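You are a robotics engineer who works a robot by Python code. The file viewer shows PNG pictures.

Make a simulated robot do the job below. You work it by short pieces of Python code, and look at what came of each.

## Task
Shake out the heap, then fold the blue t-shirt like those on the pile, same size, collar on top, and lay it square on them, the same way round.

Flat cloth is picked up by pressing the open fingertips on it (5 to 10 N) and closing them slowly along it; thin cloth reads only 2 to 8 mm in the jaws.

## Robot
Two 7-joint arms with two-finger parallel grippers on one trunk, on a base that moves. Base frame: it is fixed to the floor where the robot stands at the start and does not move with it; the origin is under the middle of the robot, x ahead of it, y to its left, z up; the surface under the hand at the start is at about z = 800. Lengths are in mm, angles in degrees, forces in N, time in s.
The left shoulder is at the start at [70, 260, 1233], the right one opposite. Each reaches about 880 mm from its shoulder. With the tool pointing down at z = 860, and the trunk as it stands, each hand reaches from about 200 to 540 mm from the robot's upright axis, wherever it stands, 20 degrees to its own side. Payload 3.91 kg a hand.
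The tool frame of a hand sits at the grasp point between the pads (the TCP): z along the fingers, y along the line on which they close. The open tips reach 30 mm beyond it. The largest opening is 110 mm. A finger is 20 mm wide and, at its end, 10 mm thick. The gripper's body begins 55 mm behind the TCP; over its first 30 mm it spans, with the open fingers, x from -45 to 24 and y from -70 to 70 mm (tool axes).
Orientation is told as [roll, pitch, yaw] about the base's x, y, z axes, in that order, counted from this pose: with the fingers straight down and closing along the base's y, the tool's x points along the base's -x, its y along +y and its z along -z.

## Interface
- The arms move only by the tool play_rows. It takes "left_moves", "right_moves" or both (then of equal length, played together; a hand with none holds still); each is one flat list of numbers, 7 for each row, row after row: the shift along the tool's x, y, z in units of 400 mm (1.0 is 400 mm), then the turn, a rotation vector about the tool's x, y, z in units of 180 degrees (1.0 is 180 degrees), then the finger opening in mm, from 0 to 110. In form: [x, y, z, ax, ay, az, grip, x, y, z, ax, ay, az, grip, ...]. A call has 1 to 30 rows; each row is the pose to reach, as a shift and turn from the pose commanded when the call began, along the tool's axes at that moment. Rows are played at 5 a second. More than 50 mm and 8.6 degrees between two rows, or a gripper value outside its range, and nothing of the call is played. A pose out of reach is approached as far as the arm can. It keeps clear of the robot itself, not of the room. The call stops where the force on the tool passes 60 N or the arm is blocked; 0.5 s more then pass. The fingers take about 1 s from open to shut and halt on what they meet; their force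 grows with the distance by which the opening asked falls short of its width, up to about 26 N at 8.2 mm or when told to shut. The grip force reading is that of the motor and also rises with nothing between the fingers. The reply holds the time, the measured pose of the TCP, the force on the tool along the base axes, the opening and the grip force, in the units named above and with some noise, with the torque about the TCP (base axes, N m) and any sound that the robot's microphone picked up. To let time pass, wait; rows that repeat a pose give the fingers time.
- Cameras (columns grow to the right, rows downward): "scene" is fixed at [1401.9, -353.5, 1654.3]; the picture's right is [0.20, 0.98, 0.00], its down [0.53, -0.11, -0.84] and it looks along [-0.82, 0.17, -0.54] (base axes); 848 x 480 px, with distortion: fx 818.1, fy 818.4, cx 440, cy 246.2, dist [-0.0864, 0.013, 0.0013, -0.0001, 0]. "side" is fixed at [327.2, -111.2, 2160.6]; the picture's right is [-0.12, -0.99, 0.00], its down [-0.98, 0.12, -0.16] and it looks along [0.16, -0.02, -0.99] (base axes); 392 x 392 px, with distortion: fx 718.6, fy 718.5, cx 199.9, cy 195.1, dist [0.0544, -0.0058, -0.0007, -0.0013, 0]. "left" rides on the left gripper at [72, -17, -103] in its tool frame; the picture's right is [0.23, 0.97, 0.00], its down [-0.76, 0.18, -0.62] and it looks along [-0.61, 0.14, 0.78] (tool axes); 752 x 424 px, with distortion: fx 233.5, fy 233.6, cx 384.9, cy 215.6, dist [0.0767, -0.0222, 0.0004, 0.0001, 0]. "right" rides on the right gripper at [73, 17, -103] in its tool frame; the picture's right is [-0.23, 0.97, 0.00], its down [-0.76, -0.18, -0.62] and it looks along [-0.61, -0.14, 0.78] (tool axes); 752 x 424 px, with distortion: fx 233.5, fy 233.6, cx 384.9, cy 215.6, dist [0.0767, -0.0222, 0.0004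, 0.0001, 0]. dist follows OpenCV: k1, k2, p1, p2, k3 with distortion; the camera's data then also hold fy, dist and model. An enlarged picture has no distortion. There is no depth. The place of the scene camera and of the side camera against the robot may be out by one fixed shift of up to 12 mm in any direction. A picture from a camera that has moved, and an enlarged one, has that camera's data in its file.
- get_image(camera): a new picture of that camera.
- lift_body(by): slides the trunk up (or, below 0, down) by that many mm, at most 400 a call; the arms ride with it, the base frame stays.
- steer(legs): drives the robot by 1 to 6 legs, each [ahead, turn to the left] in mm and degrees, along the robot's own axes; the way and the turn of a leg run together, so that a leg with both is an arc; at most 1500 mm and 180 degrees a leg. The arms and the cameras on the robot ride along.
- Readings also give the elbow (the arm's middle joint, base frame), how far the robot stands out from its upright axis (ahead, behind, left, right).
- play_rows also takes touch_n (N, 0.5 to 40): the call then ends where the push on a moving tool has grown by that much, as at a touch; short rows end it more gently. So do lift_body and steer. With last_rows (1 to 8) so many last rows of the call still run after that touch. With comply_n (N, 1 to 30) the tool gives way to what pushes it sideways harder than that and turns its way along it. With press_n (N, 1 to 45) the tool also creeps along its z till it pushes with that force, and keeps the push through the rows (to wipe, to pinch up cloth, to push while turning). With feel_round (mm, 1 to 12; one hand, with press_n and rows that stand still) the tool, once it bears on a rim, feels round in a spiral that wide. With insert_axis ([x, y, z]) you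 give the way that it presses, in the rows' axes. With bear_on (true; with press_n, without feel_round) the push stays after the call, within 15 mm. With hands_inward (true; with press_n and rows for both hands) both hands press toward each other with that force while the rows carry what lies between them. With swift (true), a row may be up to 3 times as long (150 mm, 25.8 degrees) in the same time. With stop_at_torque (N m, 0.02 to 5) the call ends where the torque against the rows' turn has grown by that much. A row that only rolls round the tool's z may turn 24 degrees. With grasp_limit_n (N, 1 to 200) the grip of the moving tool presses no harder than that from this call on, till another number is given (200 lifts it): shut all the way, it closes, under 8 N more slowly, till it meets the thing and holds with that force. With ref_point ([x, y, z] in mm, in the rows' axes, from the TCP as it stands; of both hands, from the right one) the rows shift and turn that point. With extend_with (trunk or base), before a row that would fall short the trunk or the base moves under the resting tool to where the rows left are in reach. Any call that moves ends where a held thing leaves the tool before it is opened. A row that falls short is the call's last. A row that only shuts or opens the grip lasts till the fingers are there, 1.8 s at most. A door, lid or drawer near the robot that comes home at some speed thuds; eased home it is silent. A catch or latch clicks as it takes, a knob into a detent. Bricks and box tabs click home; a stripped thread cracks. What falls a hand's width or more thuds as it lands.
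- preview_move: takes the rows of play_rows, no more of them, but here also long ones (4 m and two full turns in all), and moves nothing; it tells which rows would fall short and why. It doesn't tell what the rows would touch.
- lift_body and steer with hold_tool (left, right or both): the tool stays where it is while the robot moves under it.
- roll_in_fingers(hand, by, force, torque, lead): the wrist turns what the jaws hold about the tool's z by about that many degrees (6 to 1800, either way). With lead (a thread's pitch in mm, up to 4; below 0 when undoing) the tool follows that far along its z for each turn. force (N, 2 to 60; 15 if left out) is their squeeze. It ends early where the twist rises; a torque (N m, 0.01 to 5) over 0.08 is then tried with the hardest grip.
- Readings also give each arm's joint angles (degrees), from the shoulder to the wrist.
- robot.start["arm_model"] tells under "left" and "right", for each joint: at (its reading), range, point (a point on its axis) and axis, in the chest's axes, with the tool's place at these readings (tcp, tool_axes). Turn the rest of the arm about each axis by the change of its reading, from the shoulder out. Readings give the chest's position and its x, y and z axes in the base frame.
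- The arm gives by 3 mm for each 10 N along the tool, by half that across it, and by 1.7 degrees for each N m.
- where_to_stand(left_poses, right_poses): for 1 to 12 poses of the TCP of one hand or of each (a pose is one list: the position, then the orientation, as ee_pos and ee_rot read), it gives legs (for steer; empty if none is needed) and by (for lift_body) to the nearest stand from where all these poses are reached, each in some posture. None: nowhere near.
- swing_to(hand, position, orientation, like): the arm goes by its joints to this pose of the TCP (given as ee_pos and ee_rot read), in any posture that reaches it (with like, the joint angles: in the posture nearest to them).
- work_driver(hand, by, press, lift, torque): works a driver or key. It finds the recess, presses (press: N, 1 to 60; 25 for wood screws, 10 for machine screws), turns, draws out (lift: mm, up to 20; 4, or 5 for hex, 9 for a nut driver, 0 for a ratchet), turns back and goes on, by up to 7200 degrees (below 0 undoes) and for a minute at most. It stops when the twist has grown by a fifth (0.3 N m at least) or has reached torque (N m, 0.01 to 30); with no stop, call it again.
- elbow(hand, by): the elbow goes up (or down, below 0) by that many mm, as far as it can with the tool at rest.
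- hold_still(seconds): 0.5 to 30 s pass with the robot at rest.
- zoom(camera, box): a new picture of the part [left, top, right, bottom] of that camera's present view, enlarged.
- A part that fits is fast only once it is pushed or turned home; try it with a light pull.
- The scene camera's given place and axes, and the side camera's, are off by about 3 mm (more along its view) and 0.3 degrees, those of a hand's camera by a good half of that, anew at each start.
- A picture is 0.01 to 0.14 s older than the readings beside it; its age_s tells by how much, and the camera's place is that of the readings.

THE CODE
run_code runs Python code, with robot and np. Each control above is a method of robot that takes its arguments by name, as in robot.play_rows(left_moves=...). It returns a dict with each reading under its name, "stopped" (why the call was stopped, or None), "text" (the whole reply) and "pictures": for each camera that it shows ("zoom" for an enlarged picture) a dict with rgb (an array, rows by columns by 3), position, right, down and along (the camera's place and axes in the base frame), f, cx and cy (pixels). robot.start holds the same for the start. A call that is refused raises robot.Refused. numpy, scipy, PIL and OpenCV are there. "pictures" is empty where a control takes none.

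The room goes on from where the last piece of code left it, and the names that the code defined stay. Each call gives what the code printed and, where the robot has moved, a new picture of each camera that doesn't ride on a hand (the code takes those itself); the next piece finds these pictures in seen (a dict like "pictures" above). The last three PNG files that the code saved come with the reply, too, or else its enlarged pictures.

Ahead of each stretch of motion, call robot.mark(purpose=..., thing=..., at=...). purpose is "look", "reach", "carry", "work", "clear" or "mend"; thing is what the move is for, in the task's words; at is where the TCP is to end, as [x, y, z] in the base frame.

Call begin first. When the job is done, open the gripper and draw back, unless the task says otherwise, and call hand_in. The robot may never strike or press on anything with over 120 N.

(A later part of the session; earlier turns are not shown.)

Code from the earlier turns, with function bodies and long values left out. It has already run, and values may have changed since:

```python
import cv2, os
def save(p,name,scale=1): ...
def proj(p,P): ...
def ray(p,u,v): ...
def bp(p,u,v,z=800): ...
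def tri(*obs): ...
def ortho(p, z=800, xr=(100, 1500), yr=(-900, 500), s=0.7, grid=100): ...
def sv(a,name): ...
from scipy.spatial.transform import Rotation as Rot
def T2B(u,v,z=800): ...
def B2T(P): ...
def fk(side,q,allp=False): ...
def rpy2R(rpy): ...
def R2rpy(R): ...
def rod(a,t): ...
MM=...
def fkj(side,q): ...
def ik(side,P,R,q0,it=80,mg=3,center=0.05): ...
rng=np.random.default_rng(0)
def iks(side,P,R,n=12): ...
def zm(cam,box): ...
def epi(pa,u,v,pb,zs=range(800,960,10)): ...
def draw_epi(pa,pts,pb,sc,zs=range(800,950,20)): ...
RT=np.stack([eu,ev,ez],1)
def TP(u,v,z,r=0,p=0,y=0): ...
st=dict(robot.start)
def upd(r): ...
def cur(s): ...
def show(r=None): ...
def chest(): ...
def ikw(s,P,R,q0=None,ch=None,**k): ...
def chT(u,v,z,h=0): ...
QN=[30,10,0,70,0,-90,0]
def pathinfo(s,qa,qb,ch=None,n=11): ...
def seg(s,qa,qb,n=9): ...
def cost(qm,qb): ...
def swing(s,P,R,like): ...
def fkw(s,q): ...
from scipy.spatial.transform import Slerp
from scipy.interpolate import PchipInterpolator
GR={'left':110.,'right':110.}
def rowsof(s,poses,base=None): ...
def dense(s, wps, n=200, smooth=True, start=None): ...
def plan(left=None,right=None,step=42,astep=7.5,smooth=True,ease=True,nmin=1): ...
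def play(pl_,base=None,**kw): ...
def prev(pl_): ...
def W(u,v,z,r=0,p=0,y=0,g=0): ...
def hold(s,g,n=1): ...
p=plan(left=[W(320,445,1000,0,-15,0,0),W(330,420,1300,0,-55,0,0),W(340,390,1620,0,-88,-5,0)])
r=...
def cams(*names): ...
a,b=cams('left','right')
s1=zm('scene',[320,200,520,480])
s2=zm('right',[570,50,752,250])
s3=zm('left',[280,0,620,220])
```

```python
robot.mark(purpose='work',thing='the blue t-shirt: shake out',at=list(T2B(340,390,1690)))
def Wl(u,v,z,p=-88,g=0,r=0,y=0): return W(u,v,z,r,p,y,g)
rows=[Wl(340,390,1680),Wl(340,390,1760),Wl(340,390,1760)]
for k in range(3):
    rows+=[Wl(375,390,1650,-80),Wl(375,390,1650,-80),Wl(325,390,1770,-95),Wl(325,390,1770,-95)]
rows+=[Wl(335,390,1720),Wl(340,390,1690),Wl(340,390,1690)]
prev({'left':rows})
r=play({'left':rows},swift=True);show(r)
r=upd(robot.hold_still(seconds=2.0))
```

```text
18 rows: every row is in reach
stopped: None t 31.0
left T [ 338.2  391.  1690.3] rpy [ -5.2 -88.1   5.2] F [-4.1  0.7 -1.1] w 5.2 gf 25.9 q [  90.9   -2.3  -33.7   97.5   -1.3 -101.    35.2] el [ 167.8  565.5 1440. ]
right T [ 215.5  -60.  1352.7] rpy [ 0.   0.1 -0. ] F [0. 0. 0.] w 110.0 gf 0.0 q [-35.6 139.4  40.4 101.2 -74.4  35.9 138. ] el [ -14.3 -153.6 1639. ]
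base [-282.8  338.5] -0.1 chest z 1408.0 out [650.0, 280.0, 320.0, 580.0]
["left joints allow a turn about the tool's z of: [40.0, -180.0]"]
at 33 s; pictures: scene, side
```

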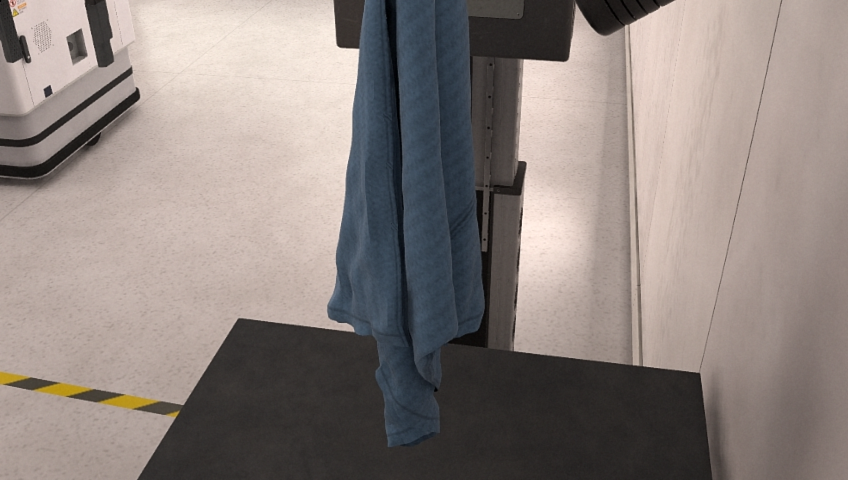

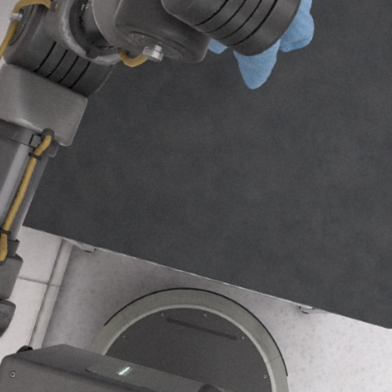

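```python
s1=zm('scene',[310,280,510,460]);s1b=zm('scene',[310,130,510,310]);s1c=zm('scene',[310,-20+20,510,180])
sv(np.vstack([s['rgb'][:,150:700] for s in(s1c,s1b,s1)]),'a.png')
s2=zm('right',[560,50,752,280]);save(s2,'b.png',1.5)
s3=zm('left',[280,0,620,220]);save(s3,'c.png',1.2)
```

```text
at 35 s; pictures: a.png, b.png, c.png
```

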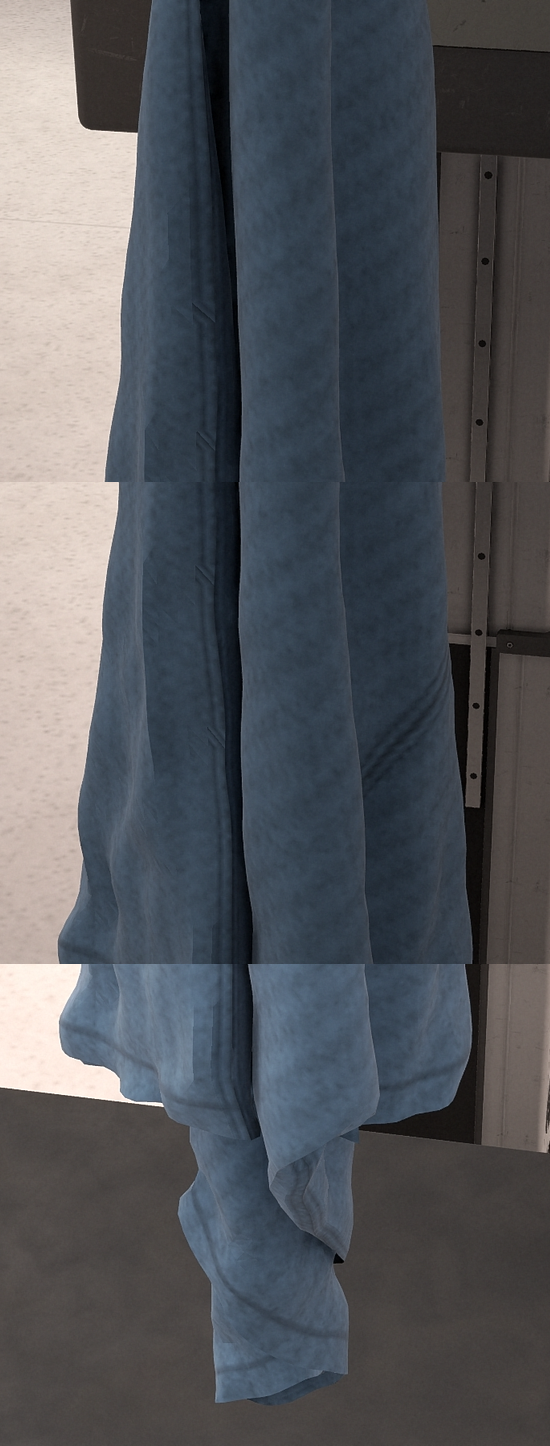

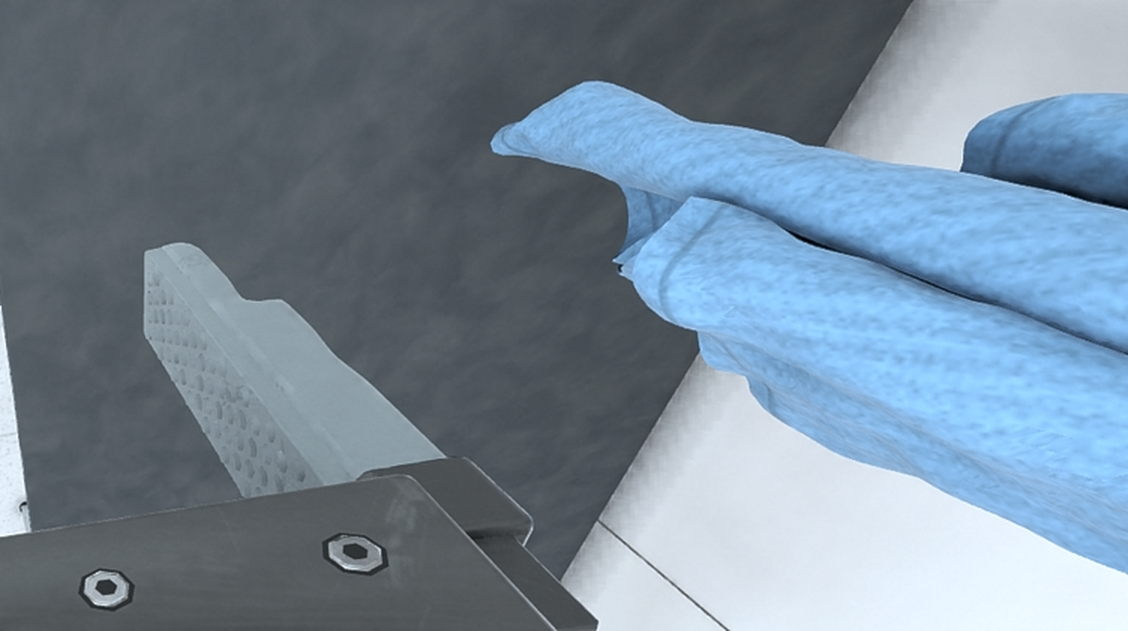

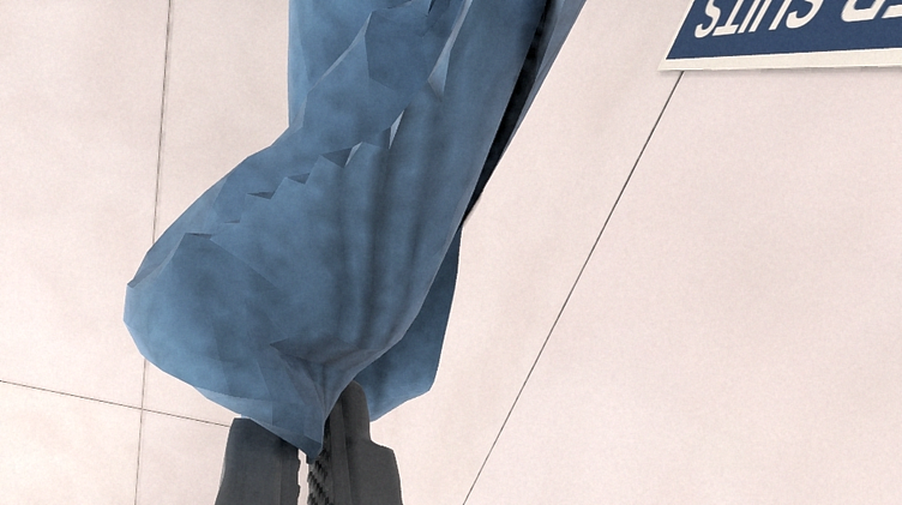

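```python
tgt=TP(200,40,1260,0,-88,45)
qR,e,_=ikw('right',*tgt,q0=QN);print(qR,e)
pathinfo('right',st['right_joint angles'],qR)
sc=seen['scene']
def bpu(p,u_,v_,U):
    o,d=ray(p,u_,v_);o=B2T(o);d=RT.T@d;return o+d*(U-o[0])/d[0]
for q in[(478,205),(400,345),(410,445),(483,330),(328,318),(437,390)]: print(q,bpu(sc,*q,350))
print(B2T(sc['position']))
```

```text
[  26.1   -8.8    7.9  141.    81.  -112.  -100.4] 100.76608125147334
0.0 tcp [ 214.8  -59.6 1353. ] dev 0 el [ -14.2 -154.  1638.4] wr [ 214.9  -59.6 1543. ]
0.1 tcp [ 254.3  -97.  1356. ] dev 54 el [ -73.5 -224.  1596.3] wr [ 182.4 -126.8 1529.3]
0.2 tcp [ 285.5 -125.  1380.9] dev 100 el [-127.5 -273.4 1530.3] wr [ 148.6 -173.1 1503.6]
0.3 tcp [ 297.  -158.6 1420.9] dev 146 el [-168.4 -298.8 1446.4] wr [ 118.2 -199.1 1471. ]
0.4 tcp [ 282.6 -205.1 1454.3] dev 190 el [-190.7 -298.5 1352.9] wr [  93.5 -207.2 1436. ]
0.5 tcp [ 248.6 -256.7 1455. ] dev 225 el [-192.1 -272.3 1259.6] wr [  75.2 -200.5 1401.7]
0.6 tcp [ 213.4 -290.7 1409.5] dev 238 el [-173.5 -222.2 1176.6] wr [  63.  -181.5 1369.8]
0.7 tcp [ 197.1 -279.4 1329.5] dev 222 el [-139.2 -151.4 1112.6] wr [  56.9 -151.6 1341. ]
0.8 tcp [ 207.5 -205.6 1251.6] dev 178 el [ -95.8  -65.  1074.3] wr [  56.4 -110.8 1316.8]
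0.9 tcp [ 231.1  -76.4 1219. ] dev 119 el [ -51.9   31.3 1065.2] wr [  60.3  -58.3 1300.2]
1.0 tcp [ 237.9   75.3 1257.4] dev 0 el [ -16.3  130.7 1085.1] wr [  65.3    5.6 1295.5]
(478, 205) [ 350.   450.5 1267.9]
(400, 345) [ 350.   369.9 1085. ]
(410, 445) [350.  377.8 932.7]
(483, 330) [ 350.   459.6 1118.6]
(328, 318) [ 350.   290.8 1110.7]
(437, 390) [ 350.   410.6 1026.2]
[1017.1  535.9 1654.3]
at 35 s; pictures: none, as the robot has not moved
```

```python
robot.mark(purpose='work',thing='the blue t-shirt: bring it within reach of the other hand',at=list(T2B(380,380,1585)))
r=play(plan(left=[Wl(380,380,1585)],step=35));show(r)
for tg in [(330,60,1150,0,-80,40),(330,100,1100,0,-70,45),(330,60,1200,0,-75,30),(350,150,1050,0,-70,60),(380,280,1000,0,-70,70)]:
    q,e,_=ikw('right',*TP(*tg),q0=QN);d=seg('right',np.array(st['right_joint angles']),q);print(tg,q,round(e,1),round(d[0]),round(d[5]))
r=upd(robot.hold_still(seconds=1.0))
s1=zm('scene',[330,0,530,150]);save(s1,'a.png',1.5)
```

```text
stopped: None t 36.8
left T [ 381.6  379.6 1584.5] rpy [ -6.  -88.2   5.9] F [-4.2  0.8 -1.1] w 5.2 gf 26.2 q [ 83.2   5.5 -48.  100.3   0.9 -92.8  47.5] el [ 168.7  611.2 1384. ]
right T [ 215.   -59.6 1353.1] rpy [ 0.  0. -0.] F [ 0.  -0.1  0. ] w 110.0 gf 0.0 q [-35.6 139.4  40.4 101.2 -74.4  35.9 138. ] el [ -14.3 -153.6 1639. ]
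base [-282.8  338.5] -0.1 chest z 1408.0 out [690.0, 280.0, 340.0, 580.0]
["left joints allow a turn about the tool's z of: [280.0, -180.0]"]
(330, 60, 1150, 0, -80, 40) [  86.1  -20.   138.1  102.6  -44.8 -112.   -99.3] 25.1 593 66
(330, 100, 1100, 0, -70, 45) [  79.7  -20.   140.5   94.4  -72.1 -112.   -79.4] 20.9 551 49
(330, 60, 1200, 0, -75, 30) [  42.   -20.    34.9  112.5   77.  -112.  -128.4] 12.4 402 66
(350, 150, 1050, 0, -70, 60) [  64.1  -20.   118.    69.9  -68.2 -112.   -70.2] 10.8 508 54
(380, 280, 1000, 0, -70, 70) [ 43.3 -10.8  54.2  34.7 -71.3 -61.2 -40. ] 0.0 430 66
at 38 s; pictures: scene, side, a.png
```

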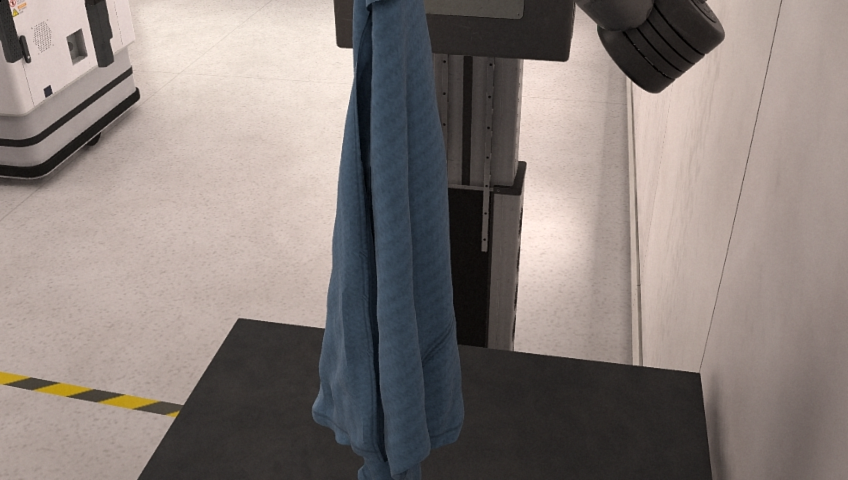

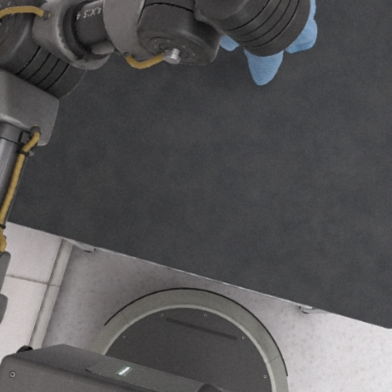

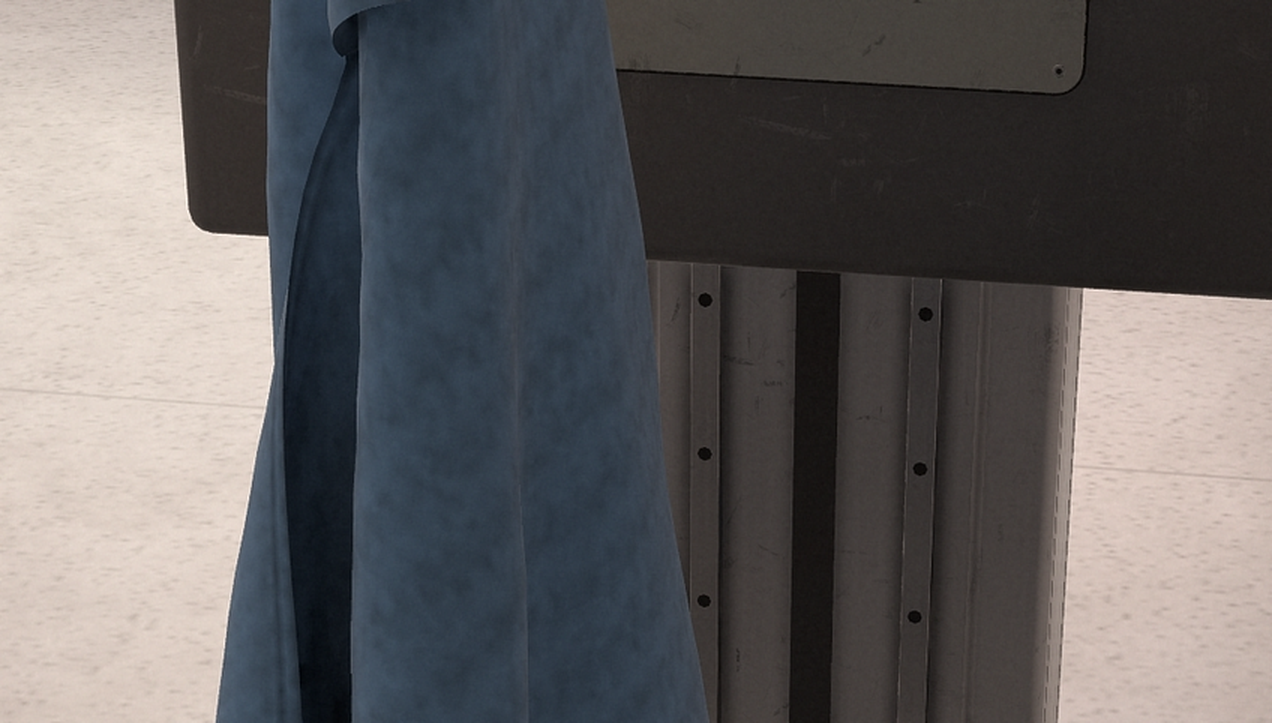

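```python
def iksw(s,P,R,n=14,ch=None,q0s=()):
    m=MM[s];out=[]
    seeds=list(q0s)+[QN,[40,40,-50,100,0,-20,40],[60,20,-70,90,0,-30,70],st[s+'_joint angles']]+[rng.uniform(m['rg'][:,0],m['rg'][:,1]) for _ in range(n)]
    for q0 in seeds:
        q,e,pts=ikw(s,P,R,q0=q0,ch=ch,center=0.2)
        if e<2 and not any(np.abs(q-o[0]).max()<20 for o in out): out.append((q,B2T(pts[3])))
    return out
for tg in [(250,150,1150,0,-80,40),(220,180,1200,0,-90,45),(330,60,1150,0,-80,40),(380,280,1000,0,-70,70)]:
    print(tg)
    for q,el in iksw('right',*TP(*tg)):
        d=seg('right',np.array(st['right_joint angles']),q);print('   ',q,el,round(d[0]),round(d[5]))
s2=zm('right',[520,50,752,280]);save(s2,'b.png',1.5)
s3=zm('side',[190,0,340,110]);save(s3,'c.png',2)
s1=zm('scene',[300,300,500,480]);save(s1,'a.png',1.5)
```

```text
(250, 150, 1150, 0, -80, 40)
    [ 20.   50.8 -43.6 122.4  -4.7 -19.4  51.4] [ -99.7 -202.8 1175.5] 187 22
    [ 33.6  56.6 -65.7 122.4   9.1 -19.5  53.9] [ -69.2 -223.2 1221.8] 190 17
(220, 180, 1200, 0, -90, 45)
    [ 18.8  50.1 -44.2 128.2   1.  -14.9  48. ] [-103.6 -199.5 1169.8] 174 48
    [  9.1  39.8 -23.5 128.1 -17.1 -15.   46.7] [-133.2 -155.8 1117.6] 180 58
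    [ 31.5  55.6 -64.8 128.1  14.7 -15.   49. ] [ -73.2 -219.4 1213.1] 173 41
(330, 60, 1150, 0, -80, 40)
    [ 26.7  53.8 -38.6 103.9 -13.3  -0.9  57.2] [ -79.4 -217.1 1205.5] 185 8
    [ 18.   41.9 -14.2 103.  -33.5  -3.6  48.8] [ -91.4 -170.1 1144.6] 184 11
    [ 38.   59.3 -59.2 104.1  -0.6  -0.4  62.6] [ -62.7 -234.8 1247.6] 194 7
(380, 280, 1000, 0, -70, 70)
    [ 42.3  -2.6  25.4  32.5 -73.1 -35.3 -24.1] [  66.7   81.5 1146.7] 395 53
    [ 49.8  20.3 -63.2  55.2 -32.2  22.5  35.1] [  78.7  -27.8 1183.1] 312 31
    [ 43.9  12.4 -32.2  46.2 -55.9   9.   11. ] [  69.    12.2 1157.3] 331 35
    [ 70.  -10.4 124.2  32.9  73.  -49.6 157.9] [ 139.4  120.7 1262.8] 775 187
    [ 42.9  -8.7  47.4  33.5 -72.3 -55.1 -36. ] [  63.6  111.6 1145.7] 422 63
at 41 s; pictures: b.png, c.png, a.png
```

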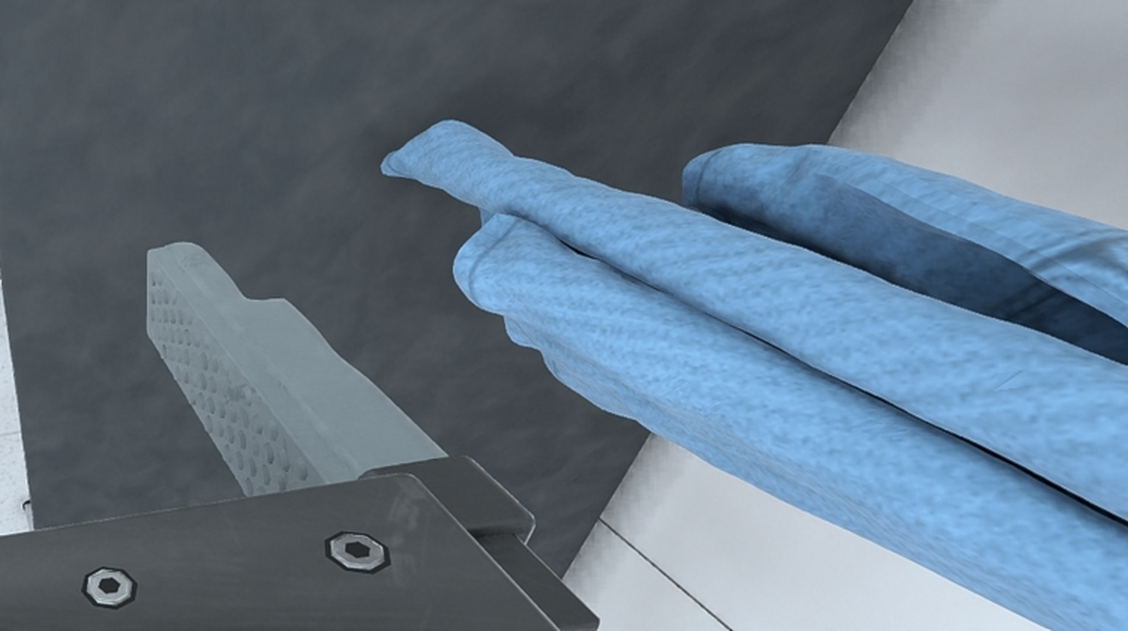

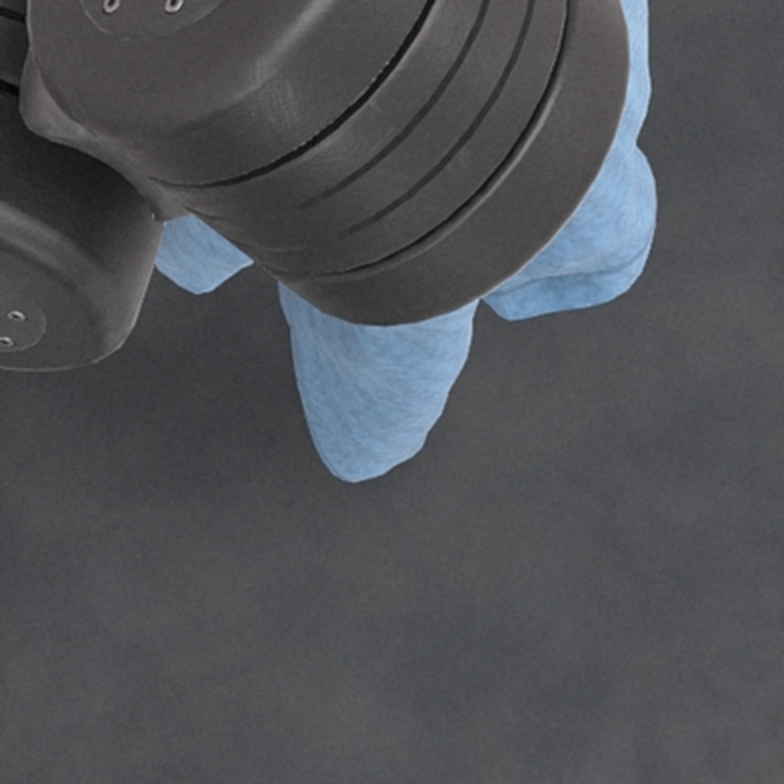

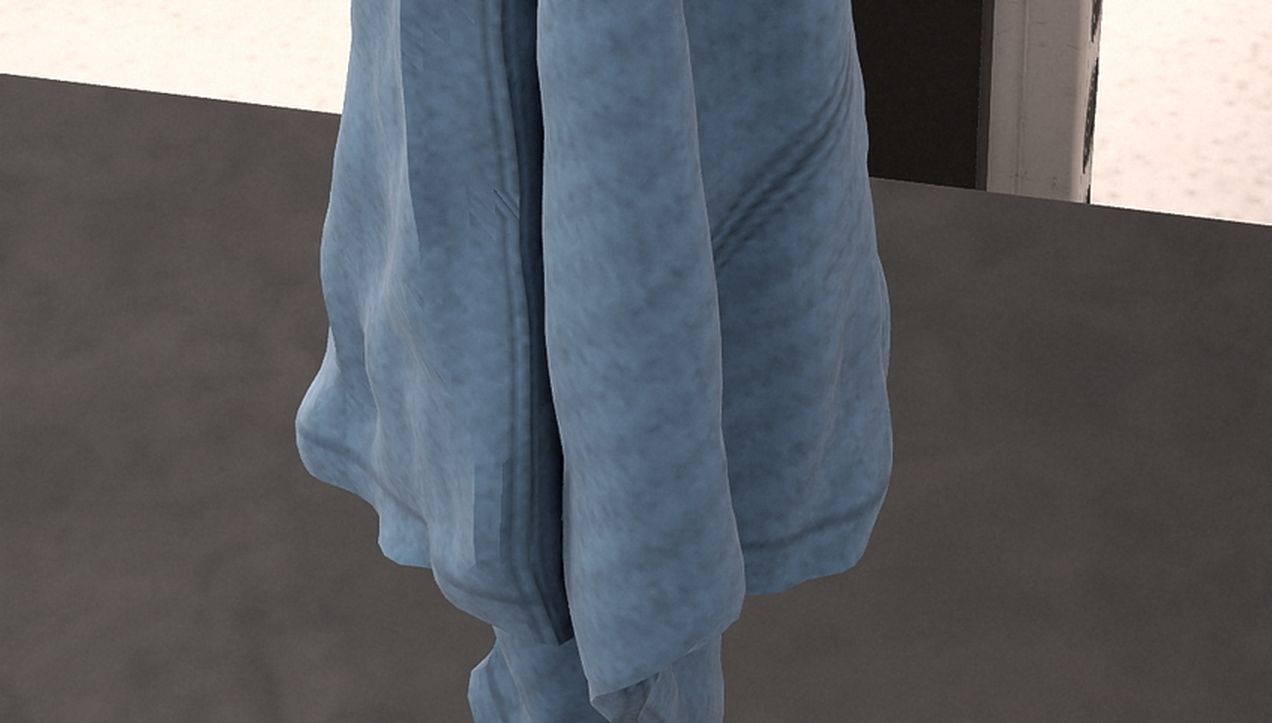

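```python
tg=TP(215,190,1190,0,-90,43)
qR,e,_=ikw('right',*tg,q0=[25,53,-55,128,8,-15,48],center=0);print(qR,e)
pathinfo('right',st['right_joint angles'],qR,n=6)
robot.mark(purpose='reach',thing='the other shoulder of the blue t-shirt',at=list(T2B(340,440,1170)))
r=swing('right',*tg,qR);show(r)
pr1,=cams('right');sv(cv2.resize(pr1['rgb'][::-1,::-1],None,fx=2,fy=2,interpolation=cv2.INTER_CUBIC),'r.png')
```

```text
[ 22.7  50.8 -55.1 128.7  11.1 -17.6  44.1] 0.0015377401121853475
0.0 tcp [ 214.7  -59.5 1353. ] dev 0 el [ -14.2 -153.8 1638.5] wr [ 214.9  -59.5 1543. ]
0.2 tcp [ 201.3 -146.8 1297.7] dev 104 el [ -97.3 -239.1 1586.6] wr [ 157.9 -177.2 1480.2]
0.4 tcp [ 191.2 -153.4 1218.8] dev 166 el [-158.3 -290.  1491.7] wr [ 106.  -220.2 1374.9]
0.6 tcp [ 200.9  -79.3 1157.6] dev 175 el [-178.9 -300.1 1373.7] wr [  81.7 -179.  1267.1]
0.8 tcp [ 217.8   47.6 1147.7] dev 113 el [-153.7 -268.4 1260. ] wr [  80.1  -72.8 1199.2]
1.0 tcp [ 215.  190. 1190.] dev 0 el [ -91.9 -199.9 1175.9] wr [  76.1   60.4 1190. ]
code21:6: UserWarning: Gimbal lock detected. Setting third angle to zero since it is not possible to uniquely determine all angles.
  r=swing('right',*tg,qR);show(r)
stopped: None t 44.3
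left T [ 381.4  379.4 1584.8] rpy [ -5.6 -88.2   5.5] F [-4.3  0.6 -1. ] w 5.2 gf 25.8 q [ 83.1   5.5 -48.1 100.4   0.9 -92.8  47.6] el [ 168.7  611.2 1384. ]
right T [ 215.6  190.3 1190.1] rpy [-19.7 -89.7  62.6] F [0.5 0.1 0.2] w 110.0 gf 0.0 q [ 22.1  50.3 -53.9 128.7   9.9 -18.   44.1] el [ -93.6 -197.6 1174. ]
base [-282.8  338.5] -0.1 chest z 1408.8 out [690.0, 280.0, 340.0, 610.0]
at 44 s; pictures: scene, side, r.png
```

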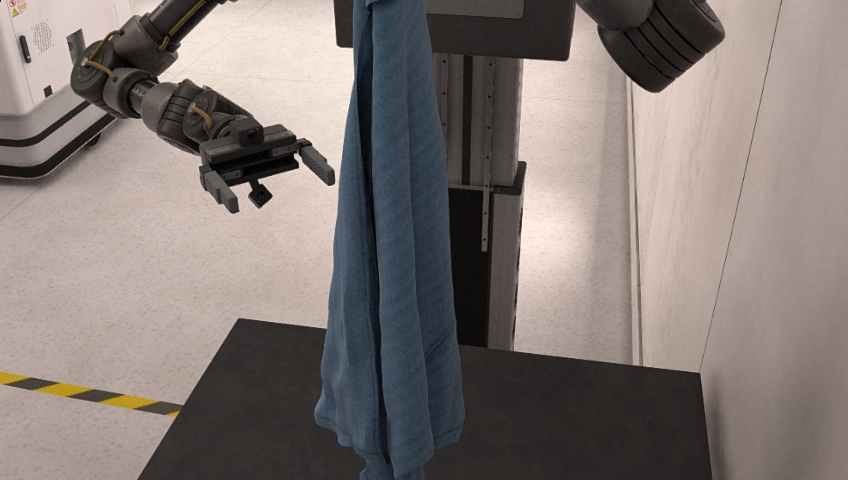

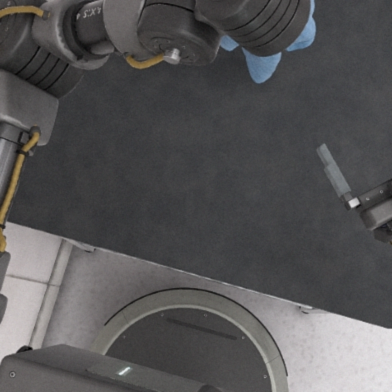

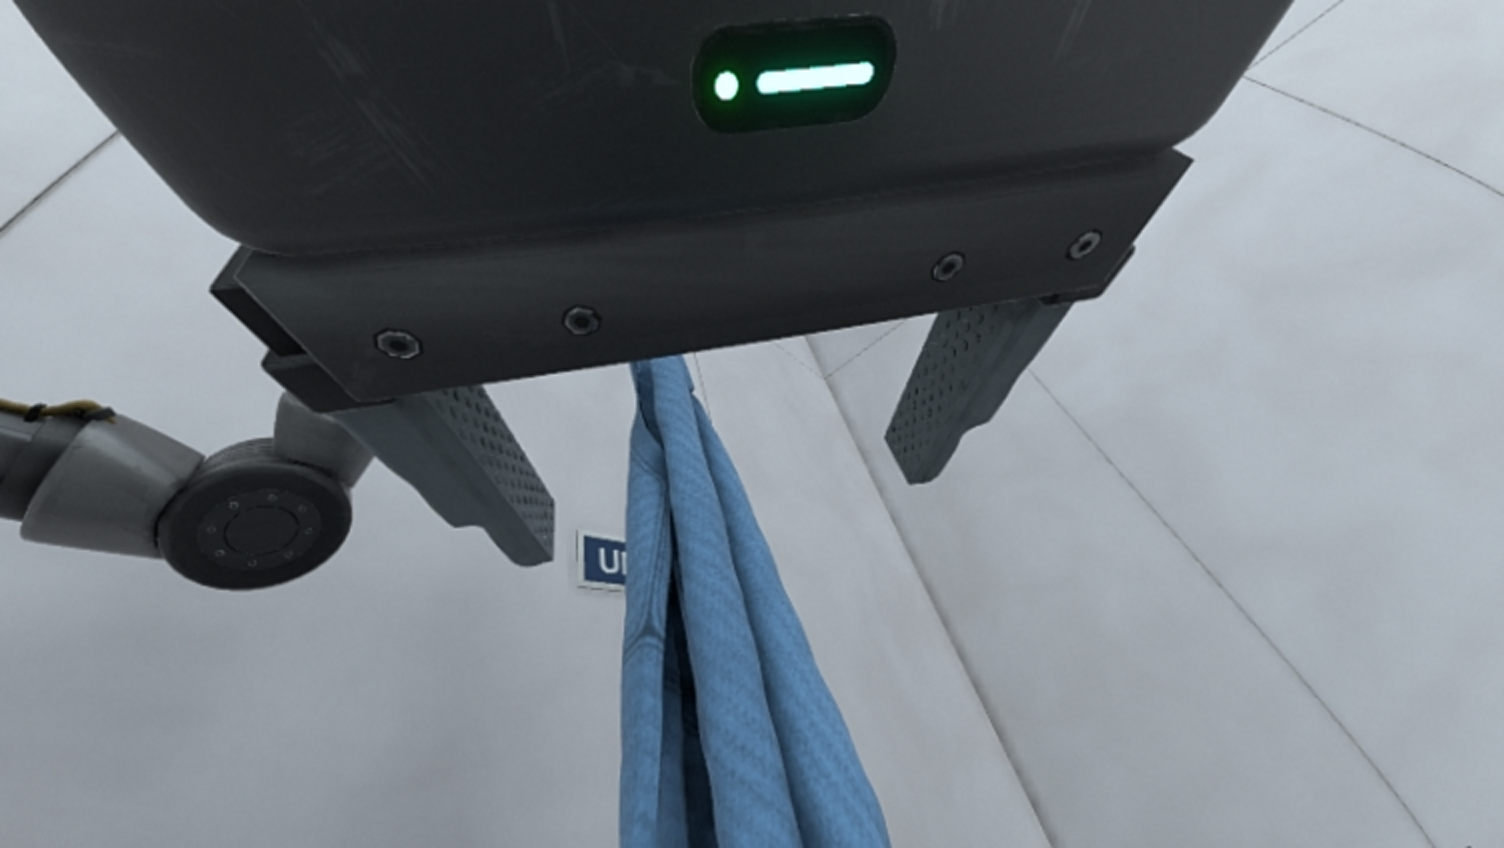

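```python
r1=zm('right',[380,160,470,250]);r2=zm('right',[370,70,470,170]);r3=zm('right',[350,0,470,100])
def flip(p): return p['rgb'][::-1,::-1]
sv(cv2.resize(np.vstack([flip(r)[:,120:632] for r in(r1,r2,r3)]),None,fx=1.3,fy=1.3,interpolation=cv2.INTER_CUBIC),'a.png')
sv(cv2.resize(flip(r1),None,fx=2,fy=2,interpolation=cv2.INTER_CUBIC),'b.png')
print(r1['rgb'].shape)
```

```text
(421, 752, 3)
at 44 s; pictures: a.png, b.png
```

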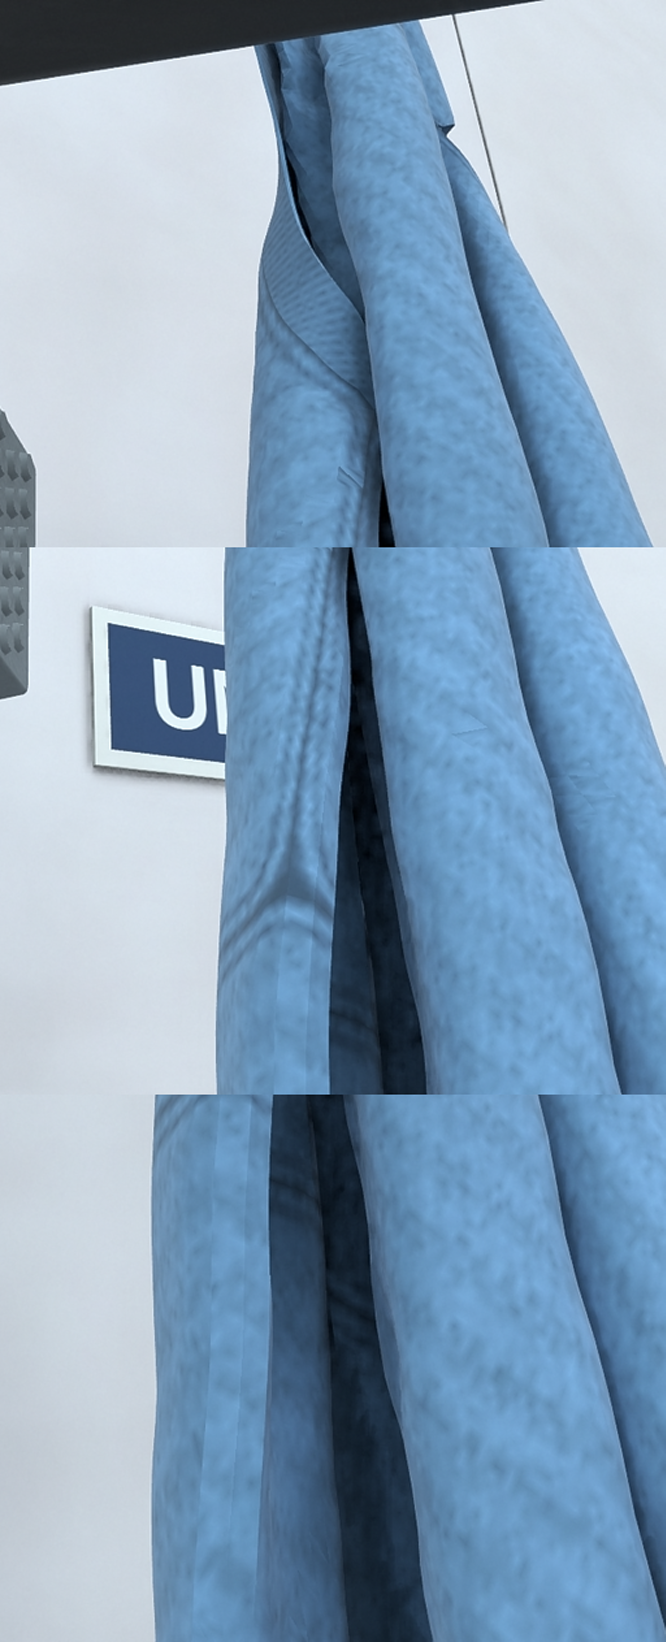

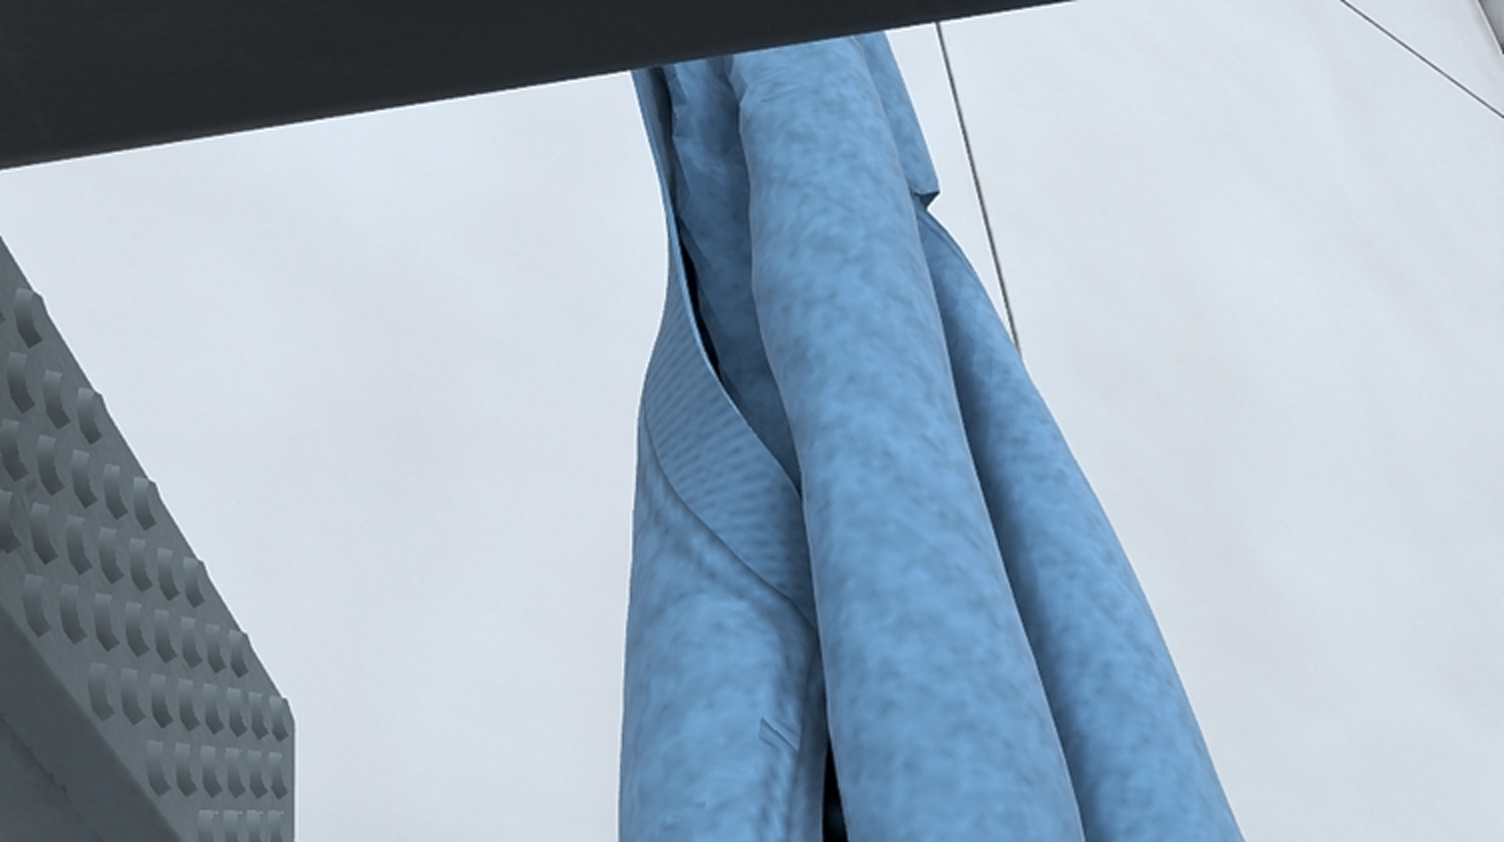

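```python
def unflip(p,x,y,s=1): h,w=p['rgb'].shape[:2];return (w-1-x/s,h-1-y/s)
j=unflip(r2,120+290/1.3,(885-547)/1.3)
o,d=ray(r2,*j);print(B2T(o),RT.T@d*100)
for D in range(300,420,15):
    X=o+d*D;print(D,B2T(X),proj(s2,X)*1.5,proj(s1,X)*1.5,proj(s3,X)*2)
print(B2T(bp(s3,100,146,1010)),B2T(bp(s3,176,241,900)))
print([B2T(x) if i==0 else x for i,x in enumerate(tri((s3,100,146),(s2,686/1.5,175/1.5)))])
```

```text
[ 128.5  132.6 1117.9] [63.2 72.7 27. ]
300 [ 317.9  350.7 1198.8] [1007.   197.2] [ 580.9 -243. ] [455.1 270. ]
315 [ 327.4  361.6 1202.8] [1036.   218.7] [ 612.8 -232.9] [426.  221.7]
330 [ 336.9  372.5 1206.8] [1064.7  240. ] [ 645.6 -222.5] [396.7 173.2]
345 [ 346.4  383.4 1210.9] [1093.2  261.1] [ 679.3 -211.9] [367.4 124.5]
360 [ 355.8  394.3 1214.9] [1121.5  282.1] [ 714.  -200.9] [337.9  75.6]
375 [ 365.3  405.2 1219. ] [1149.6  302.9] [ 749.8 -189.6] [308.3  26.5]
390 [ 374.8  416.1 1223. ] [1177.4  323.5] [ 786.6 -178. ] [278.6 -22.8]
405 [ 384.3  427.  1227.1] [1205.  344.] [ 824.5 -166. ] [248.7 -72.3]
[ 365.3  426.6 1010. ] [353.9 364.3 900. ]
[array([ 374.2,  425.7, 1008.6]), [7.9, 7.9]]
at 44 s; pictures: none, as the robot has not moved
```

```python
import warnings;warnings.filterwarnings('ignore')
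p=plan(right=[W(240,300,1205,0,-88,34,80),W(275,370,1218,0,-88,24,56)]);prev(p)
r=play(p);show(r)
pr2,=cams('right');sv(cv2.resize(pr2['rgb'][::-1,::-1],None,fx=2,fy=2,interpolation=cv2.INTER_CUBIC),'r.png')
r4=zm('right',[300,30,480,250]);sv(cv2.resize(flip(r4),None,fx=2,fy=2,interpolation=cv2.INTER_CUBIC),'b.png')
```

```text
6 rows: every row is in reach
stopped: None t 46.1
left T [ 381.5  379.2 1584.6] rpy [ -5.2 -88.2   5.1] F [-4.3  0.7 -1.2] w 5.2 gf 26.2 q [ 83.1   5.5 -48.  100.4   0.9 -92.8  47.5] el [ 168.7  611.2 1383. ]
right T [ 274.4  369.7 1218.1] rpy [  5.8 -88.2  18.5] F [0.7 1.  0. ] w 55.8 gf 0.0 q [ 22.7   2.6 -55.1 115.6  36.6 -42.9  -3.6] el [ -46.6   85.8 1065. ]
base [-282.8  338.5] -0.1 chest z 1408.0 out [690.0, 280.0, 340.0, 330.0]
["right joints allow a turn about the tool's z of: [100.0, -180.0]"]
at 47 s; pictures: scene, side, r.png, b.png
```

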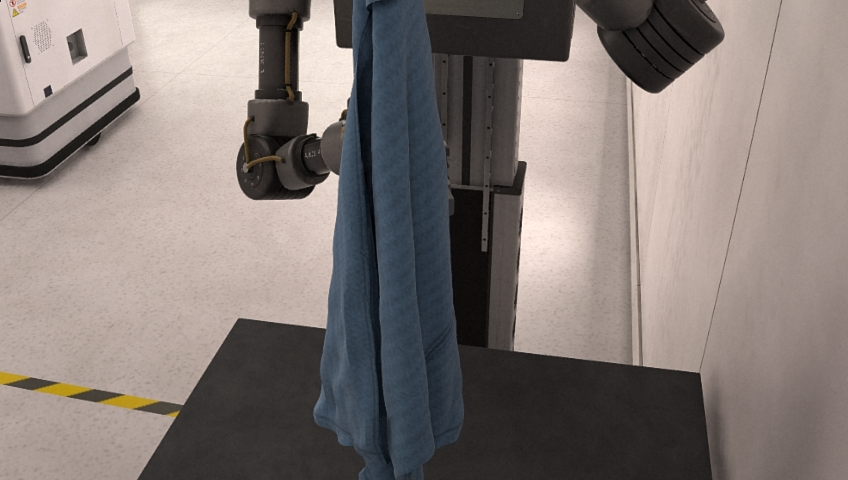

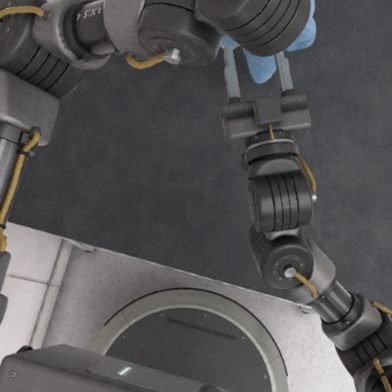

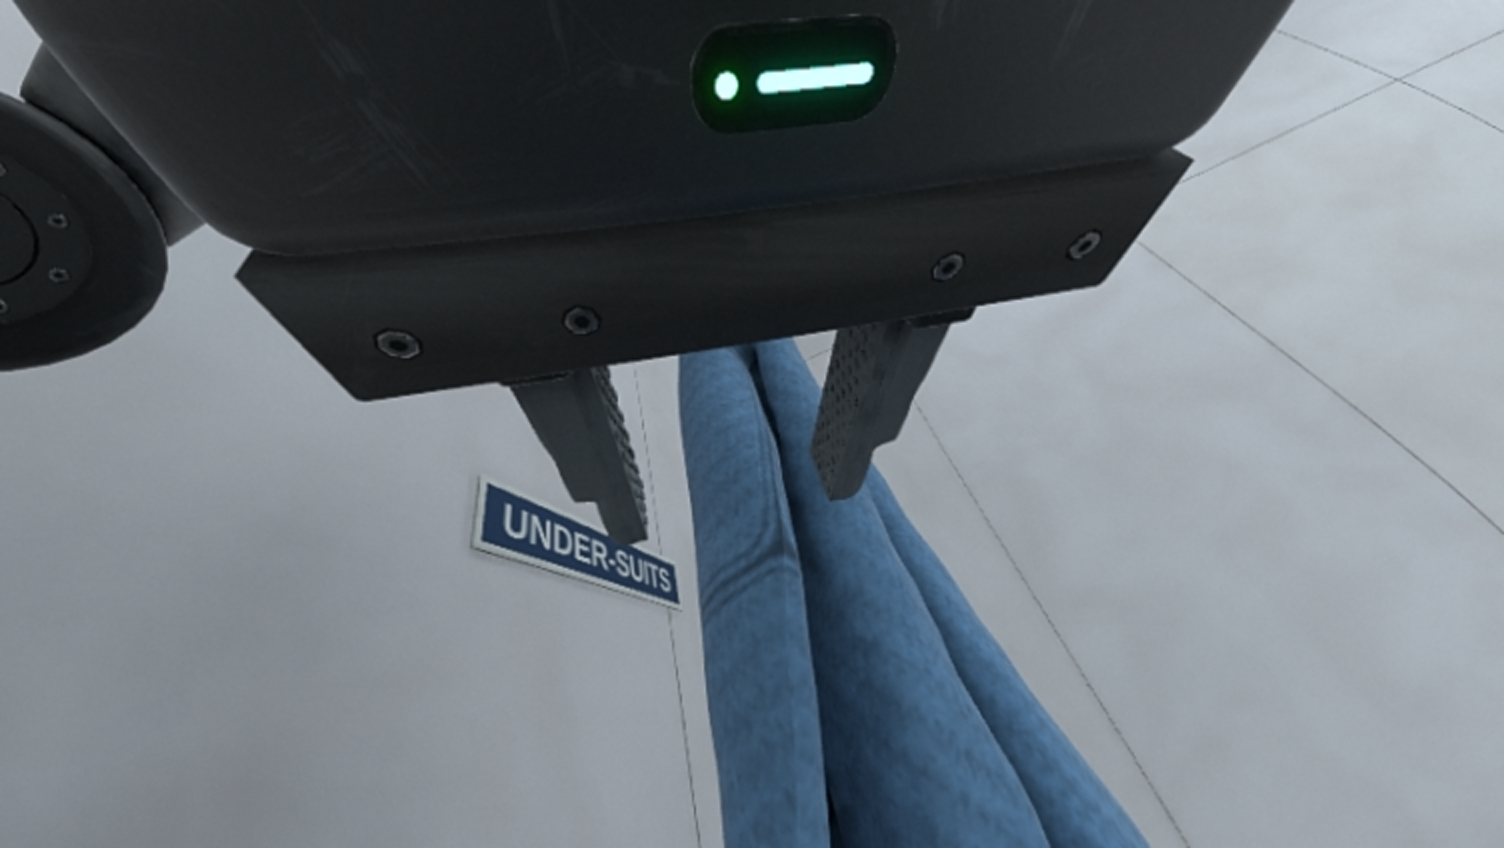

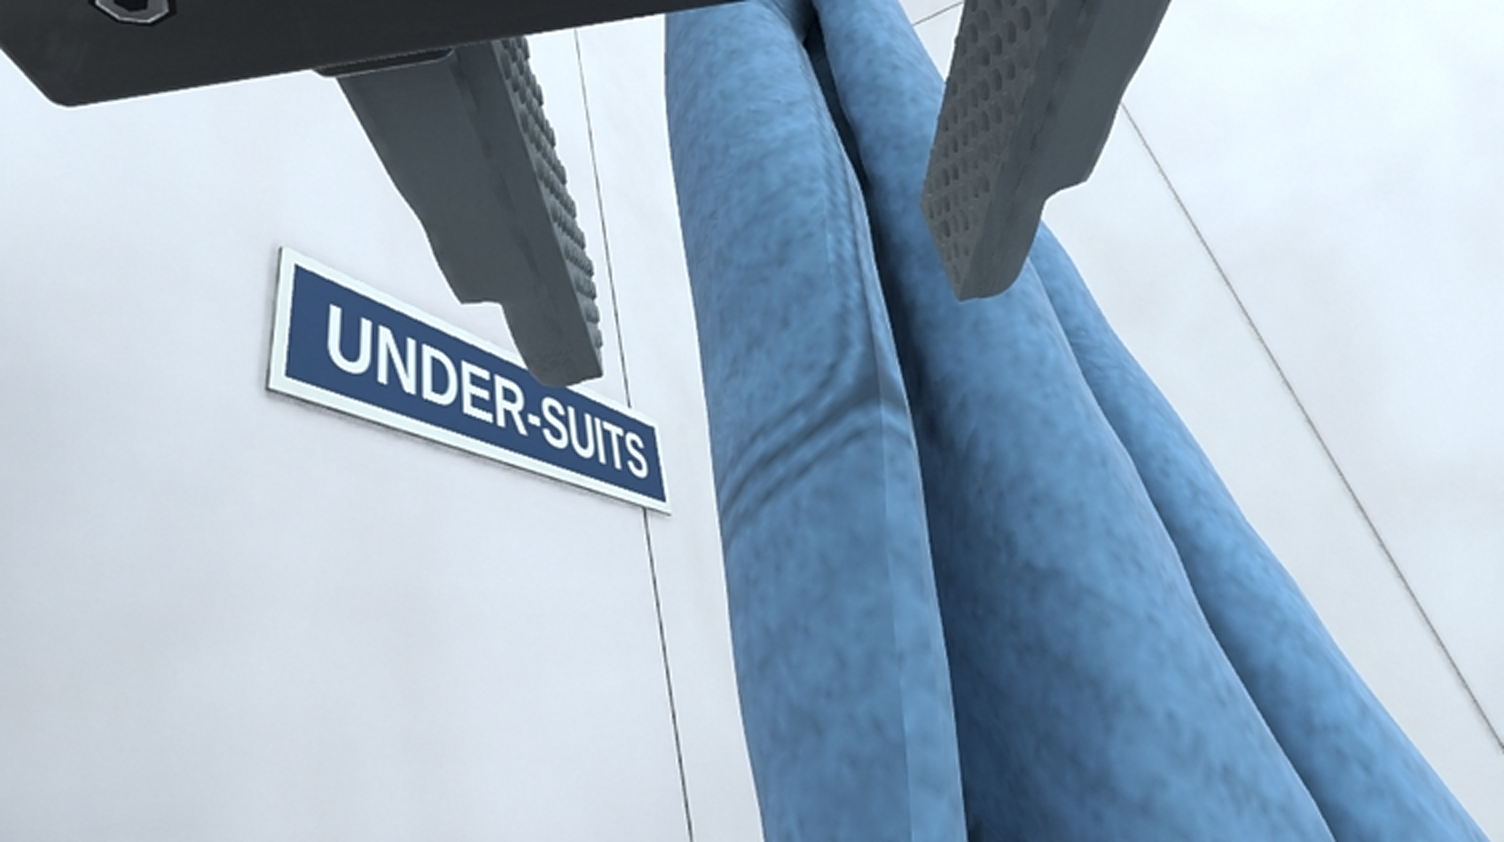

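```python
X,e=tri((r2,*j),(r4,*unflip(r4,872,392,2)));print(B2T(X),e)
zz=B2T(X)[2]
# silhouette rays at the height of the junction
def atz(p,pts,z,U):
    # intersect the plane through camera and image line with height z: return horizontal bearing line
    o,d1=ray(p,*pts[0]);_,d2=ray(p,*pts[1]);n=np.cross(d1,d2);o=B2T(o);n=RT.T@n
    return [(u,round(o[1]-(n[0]*(u-o[0])+n[2]*(z-o[2]))/n[1],1)) for u in U]
U=(350,370,390,410)
print('v2 left sil',atz(r4,[unflip(r4,703,350,2),unflip(r4,724,520,2)],zz,U))
print('v2 right edge',atz(r4,[unflip(r4,890,320,2),unflip(r4,918,450,2)],zz,U))
print('v2 mid pleat right',atz(r4,[unflip(r4,1035,270,2),unflip(r4,1110,420,2)],zz,U))
f2=lambda x,y:unflip(r2,120+x/1.3,(y-547)/1.3)
print('v1 left sil',atz(r2,[f2(224,800),f2(220,950)],zz,U))
print('v1 right edge',atz(r2,[f2(340,820),f2(331,950)],zz,U))
print('v1 mid left',atz(r2,[f2(388,820),f2(410,950)],zz,U))
print('v1 mid right',atz(r2,[f2(550,820),f2(585,930)],zz,U))
print(zm('side',[190,0,340,110])['rgb'].shape)
```

```text
[ 343.9  380.6 1210. ] [0.2, 0.2]
v2 left sil [(350, np.float64(418.0)), (370, np.float64(427.0)), (390, np.float64(436.0)), (410, np.float64(445.0))]
v2 right edge [(350, np.float64(375.5)), (370, np.float64(379.9)), (390, np.float64(384.3)), (410, np.float64(388.8))]
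v2 mid pleat right [(350, np.float64(342.2)), (370, np.float64(342.0)), (390, np.float64(341.7)), (410, np.float64(341.5))]
v1 left sil [(350, np.float64(415.1)), (370, np.float64(442.2)), (390, np.float64(469.3)), (410, np.float64(496.3))]
v1 right edge [(350, np.float64(371.0)), (370, np.float64(395.3)), (390, np.float64(419.6)), (410, np.float64(444.0))]
v1 mid left [(350, np.float64(351.9)), (370, np.float64(371.6)), (390, np.float64(391.3)), (410, np.float64(411.1))]
v1 mid right [(350, np.float64(307.5)), (370, np.float64(322.4)), (390, np.float64(337.4)), (410, np.float64(352.4))]
(392, 392, 3)
at 48 s; pictures: 063_zoom.png
```

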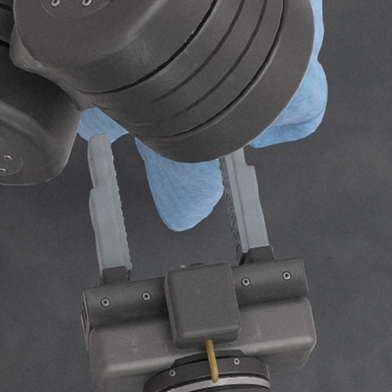

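```python
robot.mark(purpose='reach',thing='the other shoulder of the blue t-shirt',at=list(T2B(340,388,1214)))
p=plan(right=[W(290,332,1214,0,-88,48,46),W(312,352,1214,0,-88,52,44),W(340,388,1214,0,-88,52,44)],step=25);prev(p)
r=play(p);show(r)
r5=zm('right',[300,30,480,250]);sv(cv2.resize(flip(r5),None,fx=2,fy=2,interpolation=cv2.INTER_CUBIC),'b.png')
```

```text
8 rows: every row is in reach
stopped: None t 49.6
left T [ 381.8  378.9 1584.3] rpy [  6.8 -88.   -6.5] F [-4.6  0.9 -1.1] w 5.2 gf 25.7 q [ 83.5   5.4 -48.4 100.    0.8 -93.2  47.5] el [ 169.1  610.3 1385. ]
right T [ 339.9  387.6 1214.1] rpy [  4.6 -88.   47.4] F [ 0.5  0.4 -0.3] w 43.4 gf 0.1 q [ 43.1  17.7 -54.1  98.8 -10.6 -19.4  47.2] el [  55.4  -14.2 1151. ]
base [-282.8  338.5] -0.1 chest z 1407.4 out [690.0, 280.0, 340.0, 430.0]
["right joints allow a turn about the tool's z of: [150.0, -260.0]"]
at 50 s; pictures: scene, side, b.png
```

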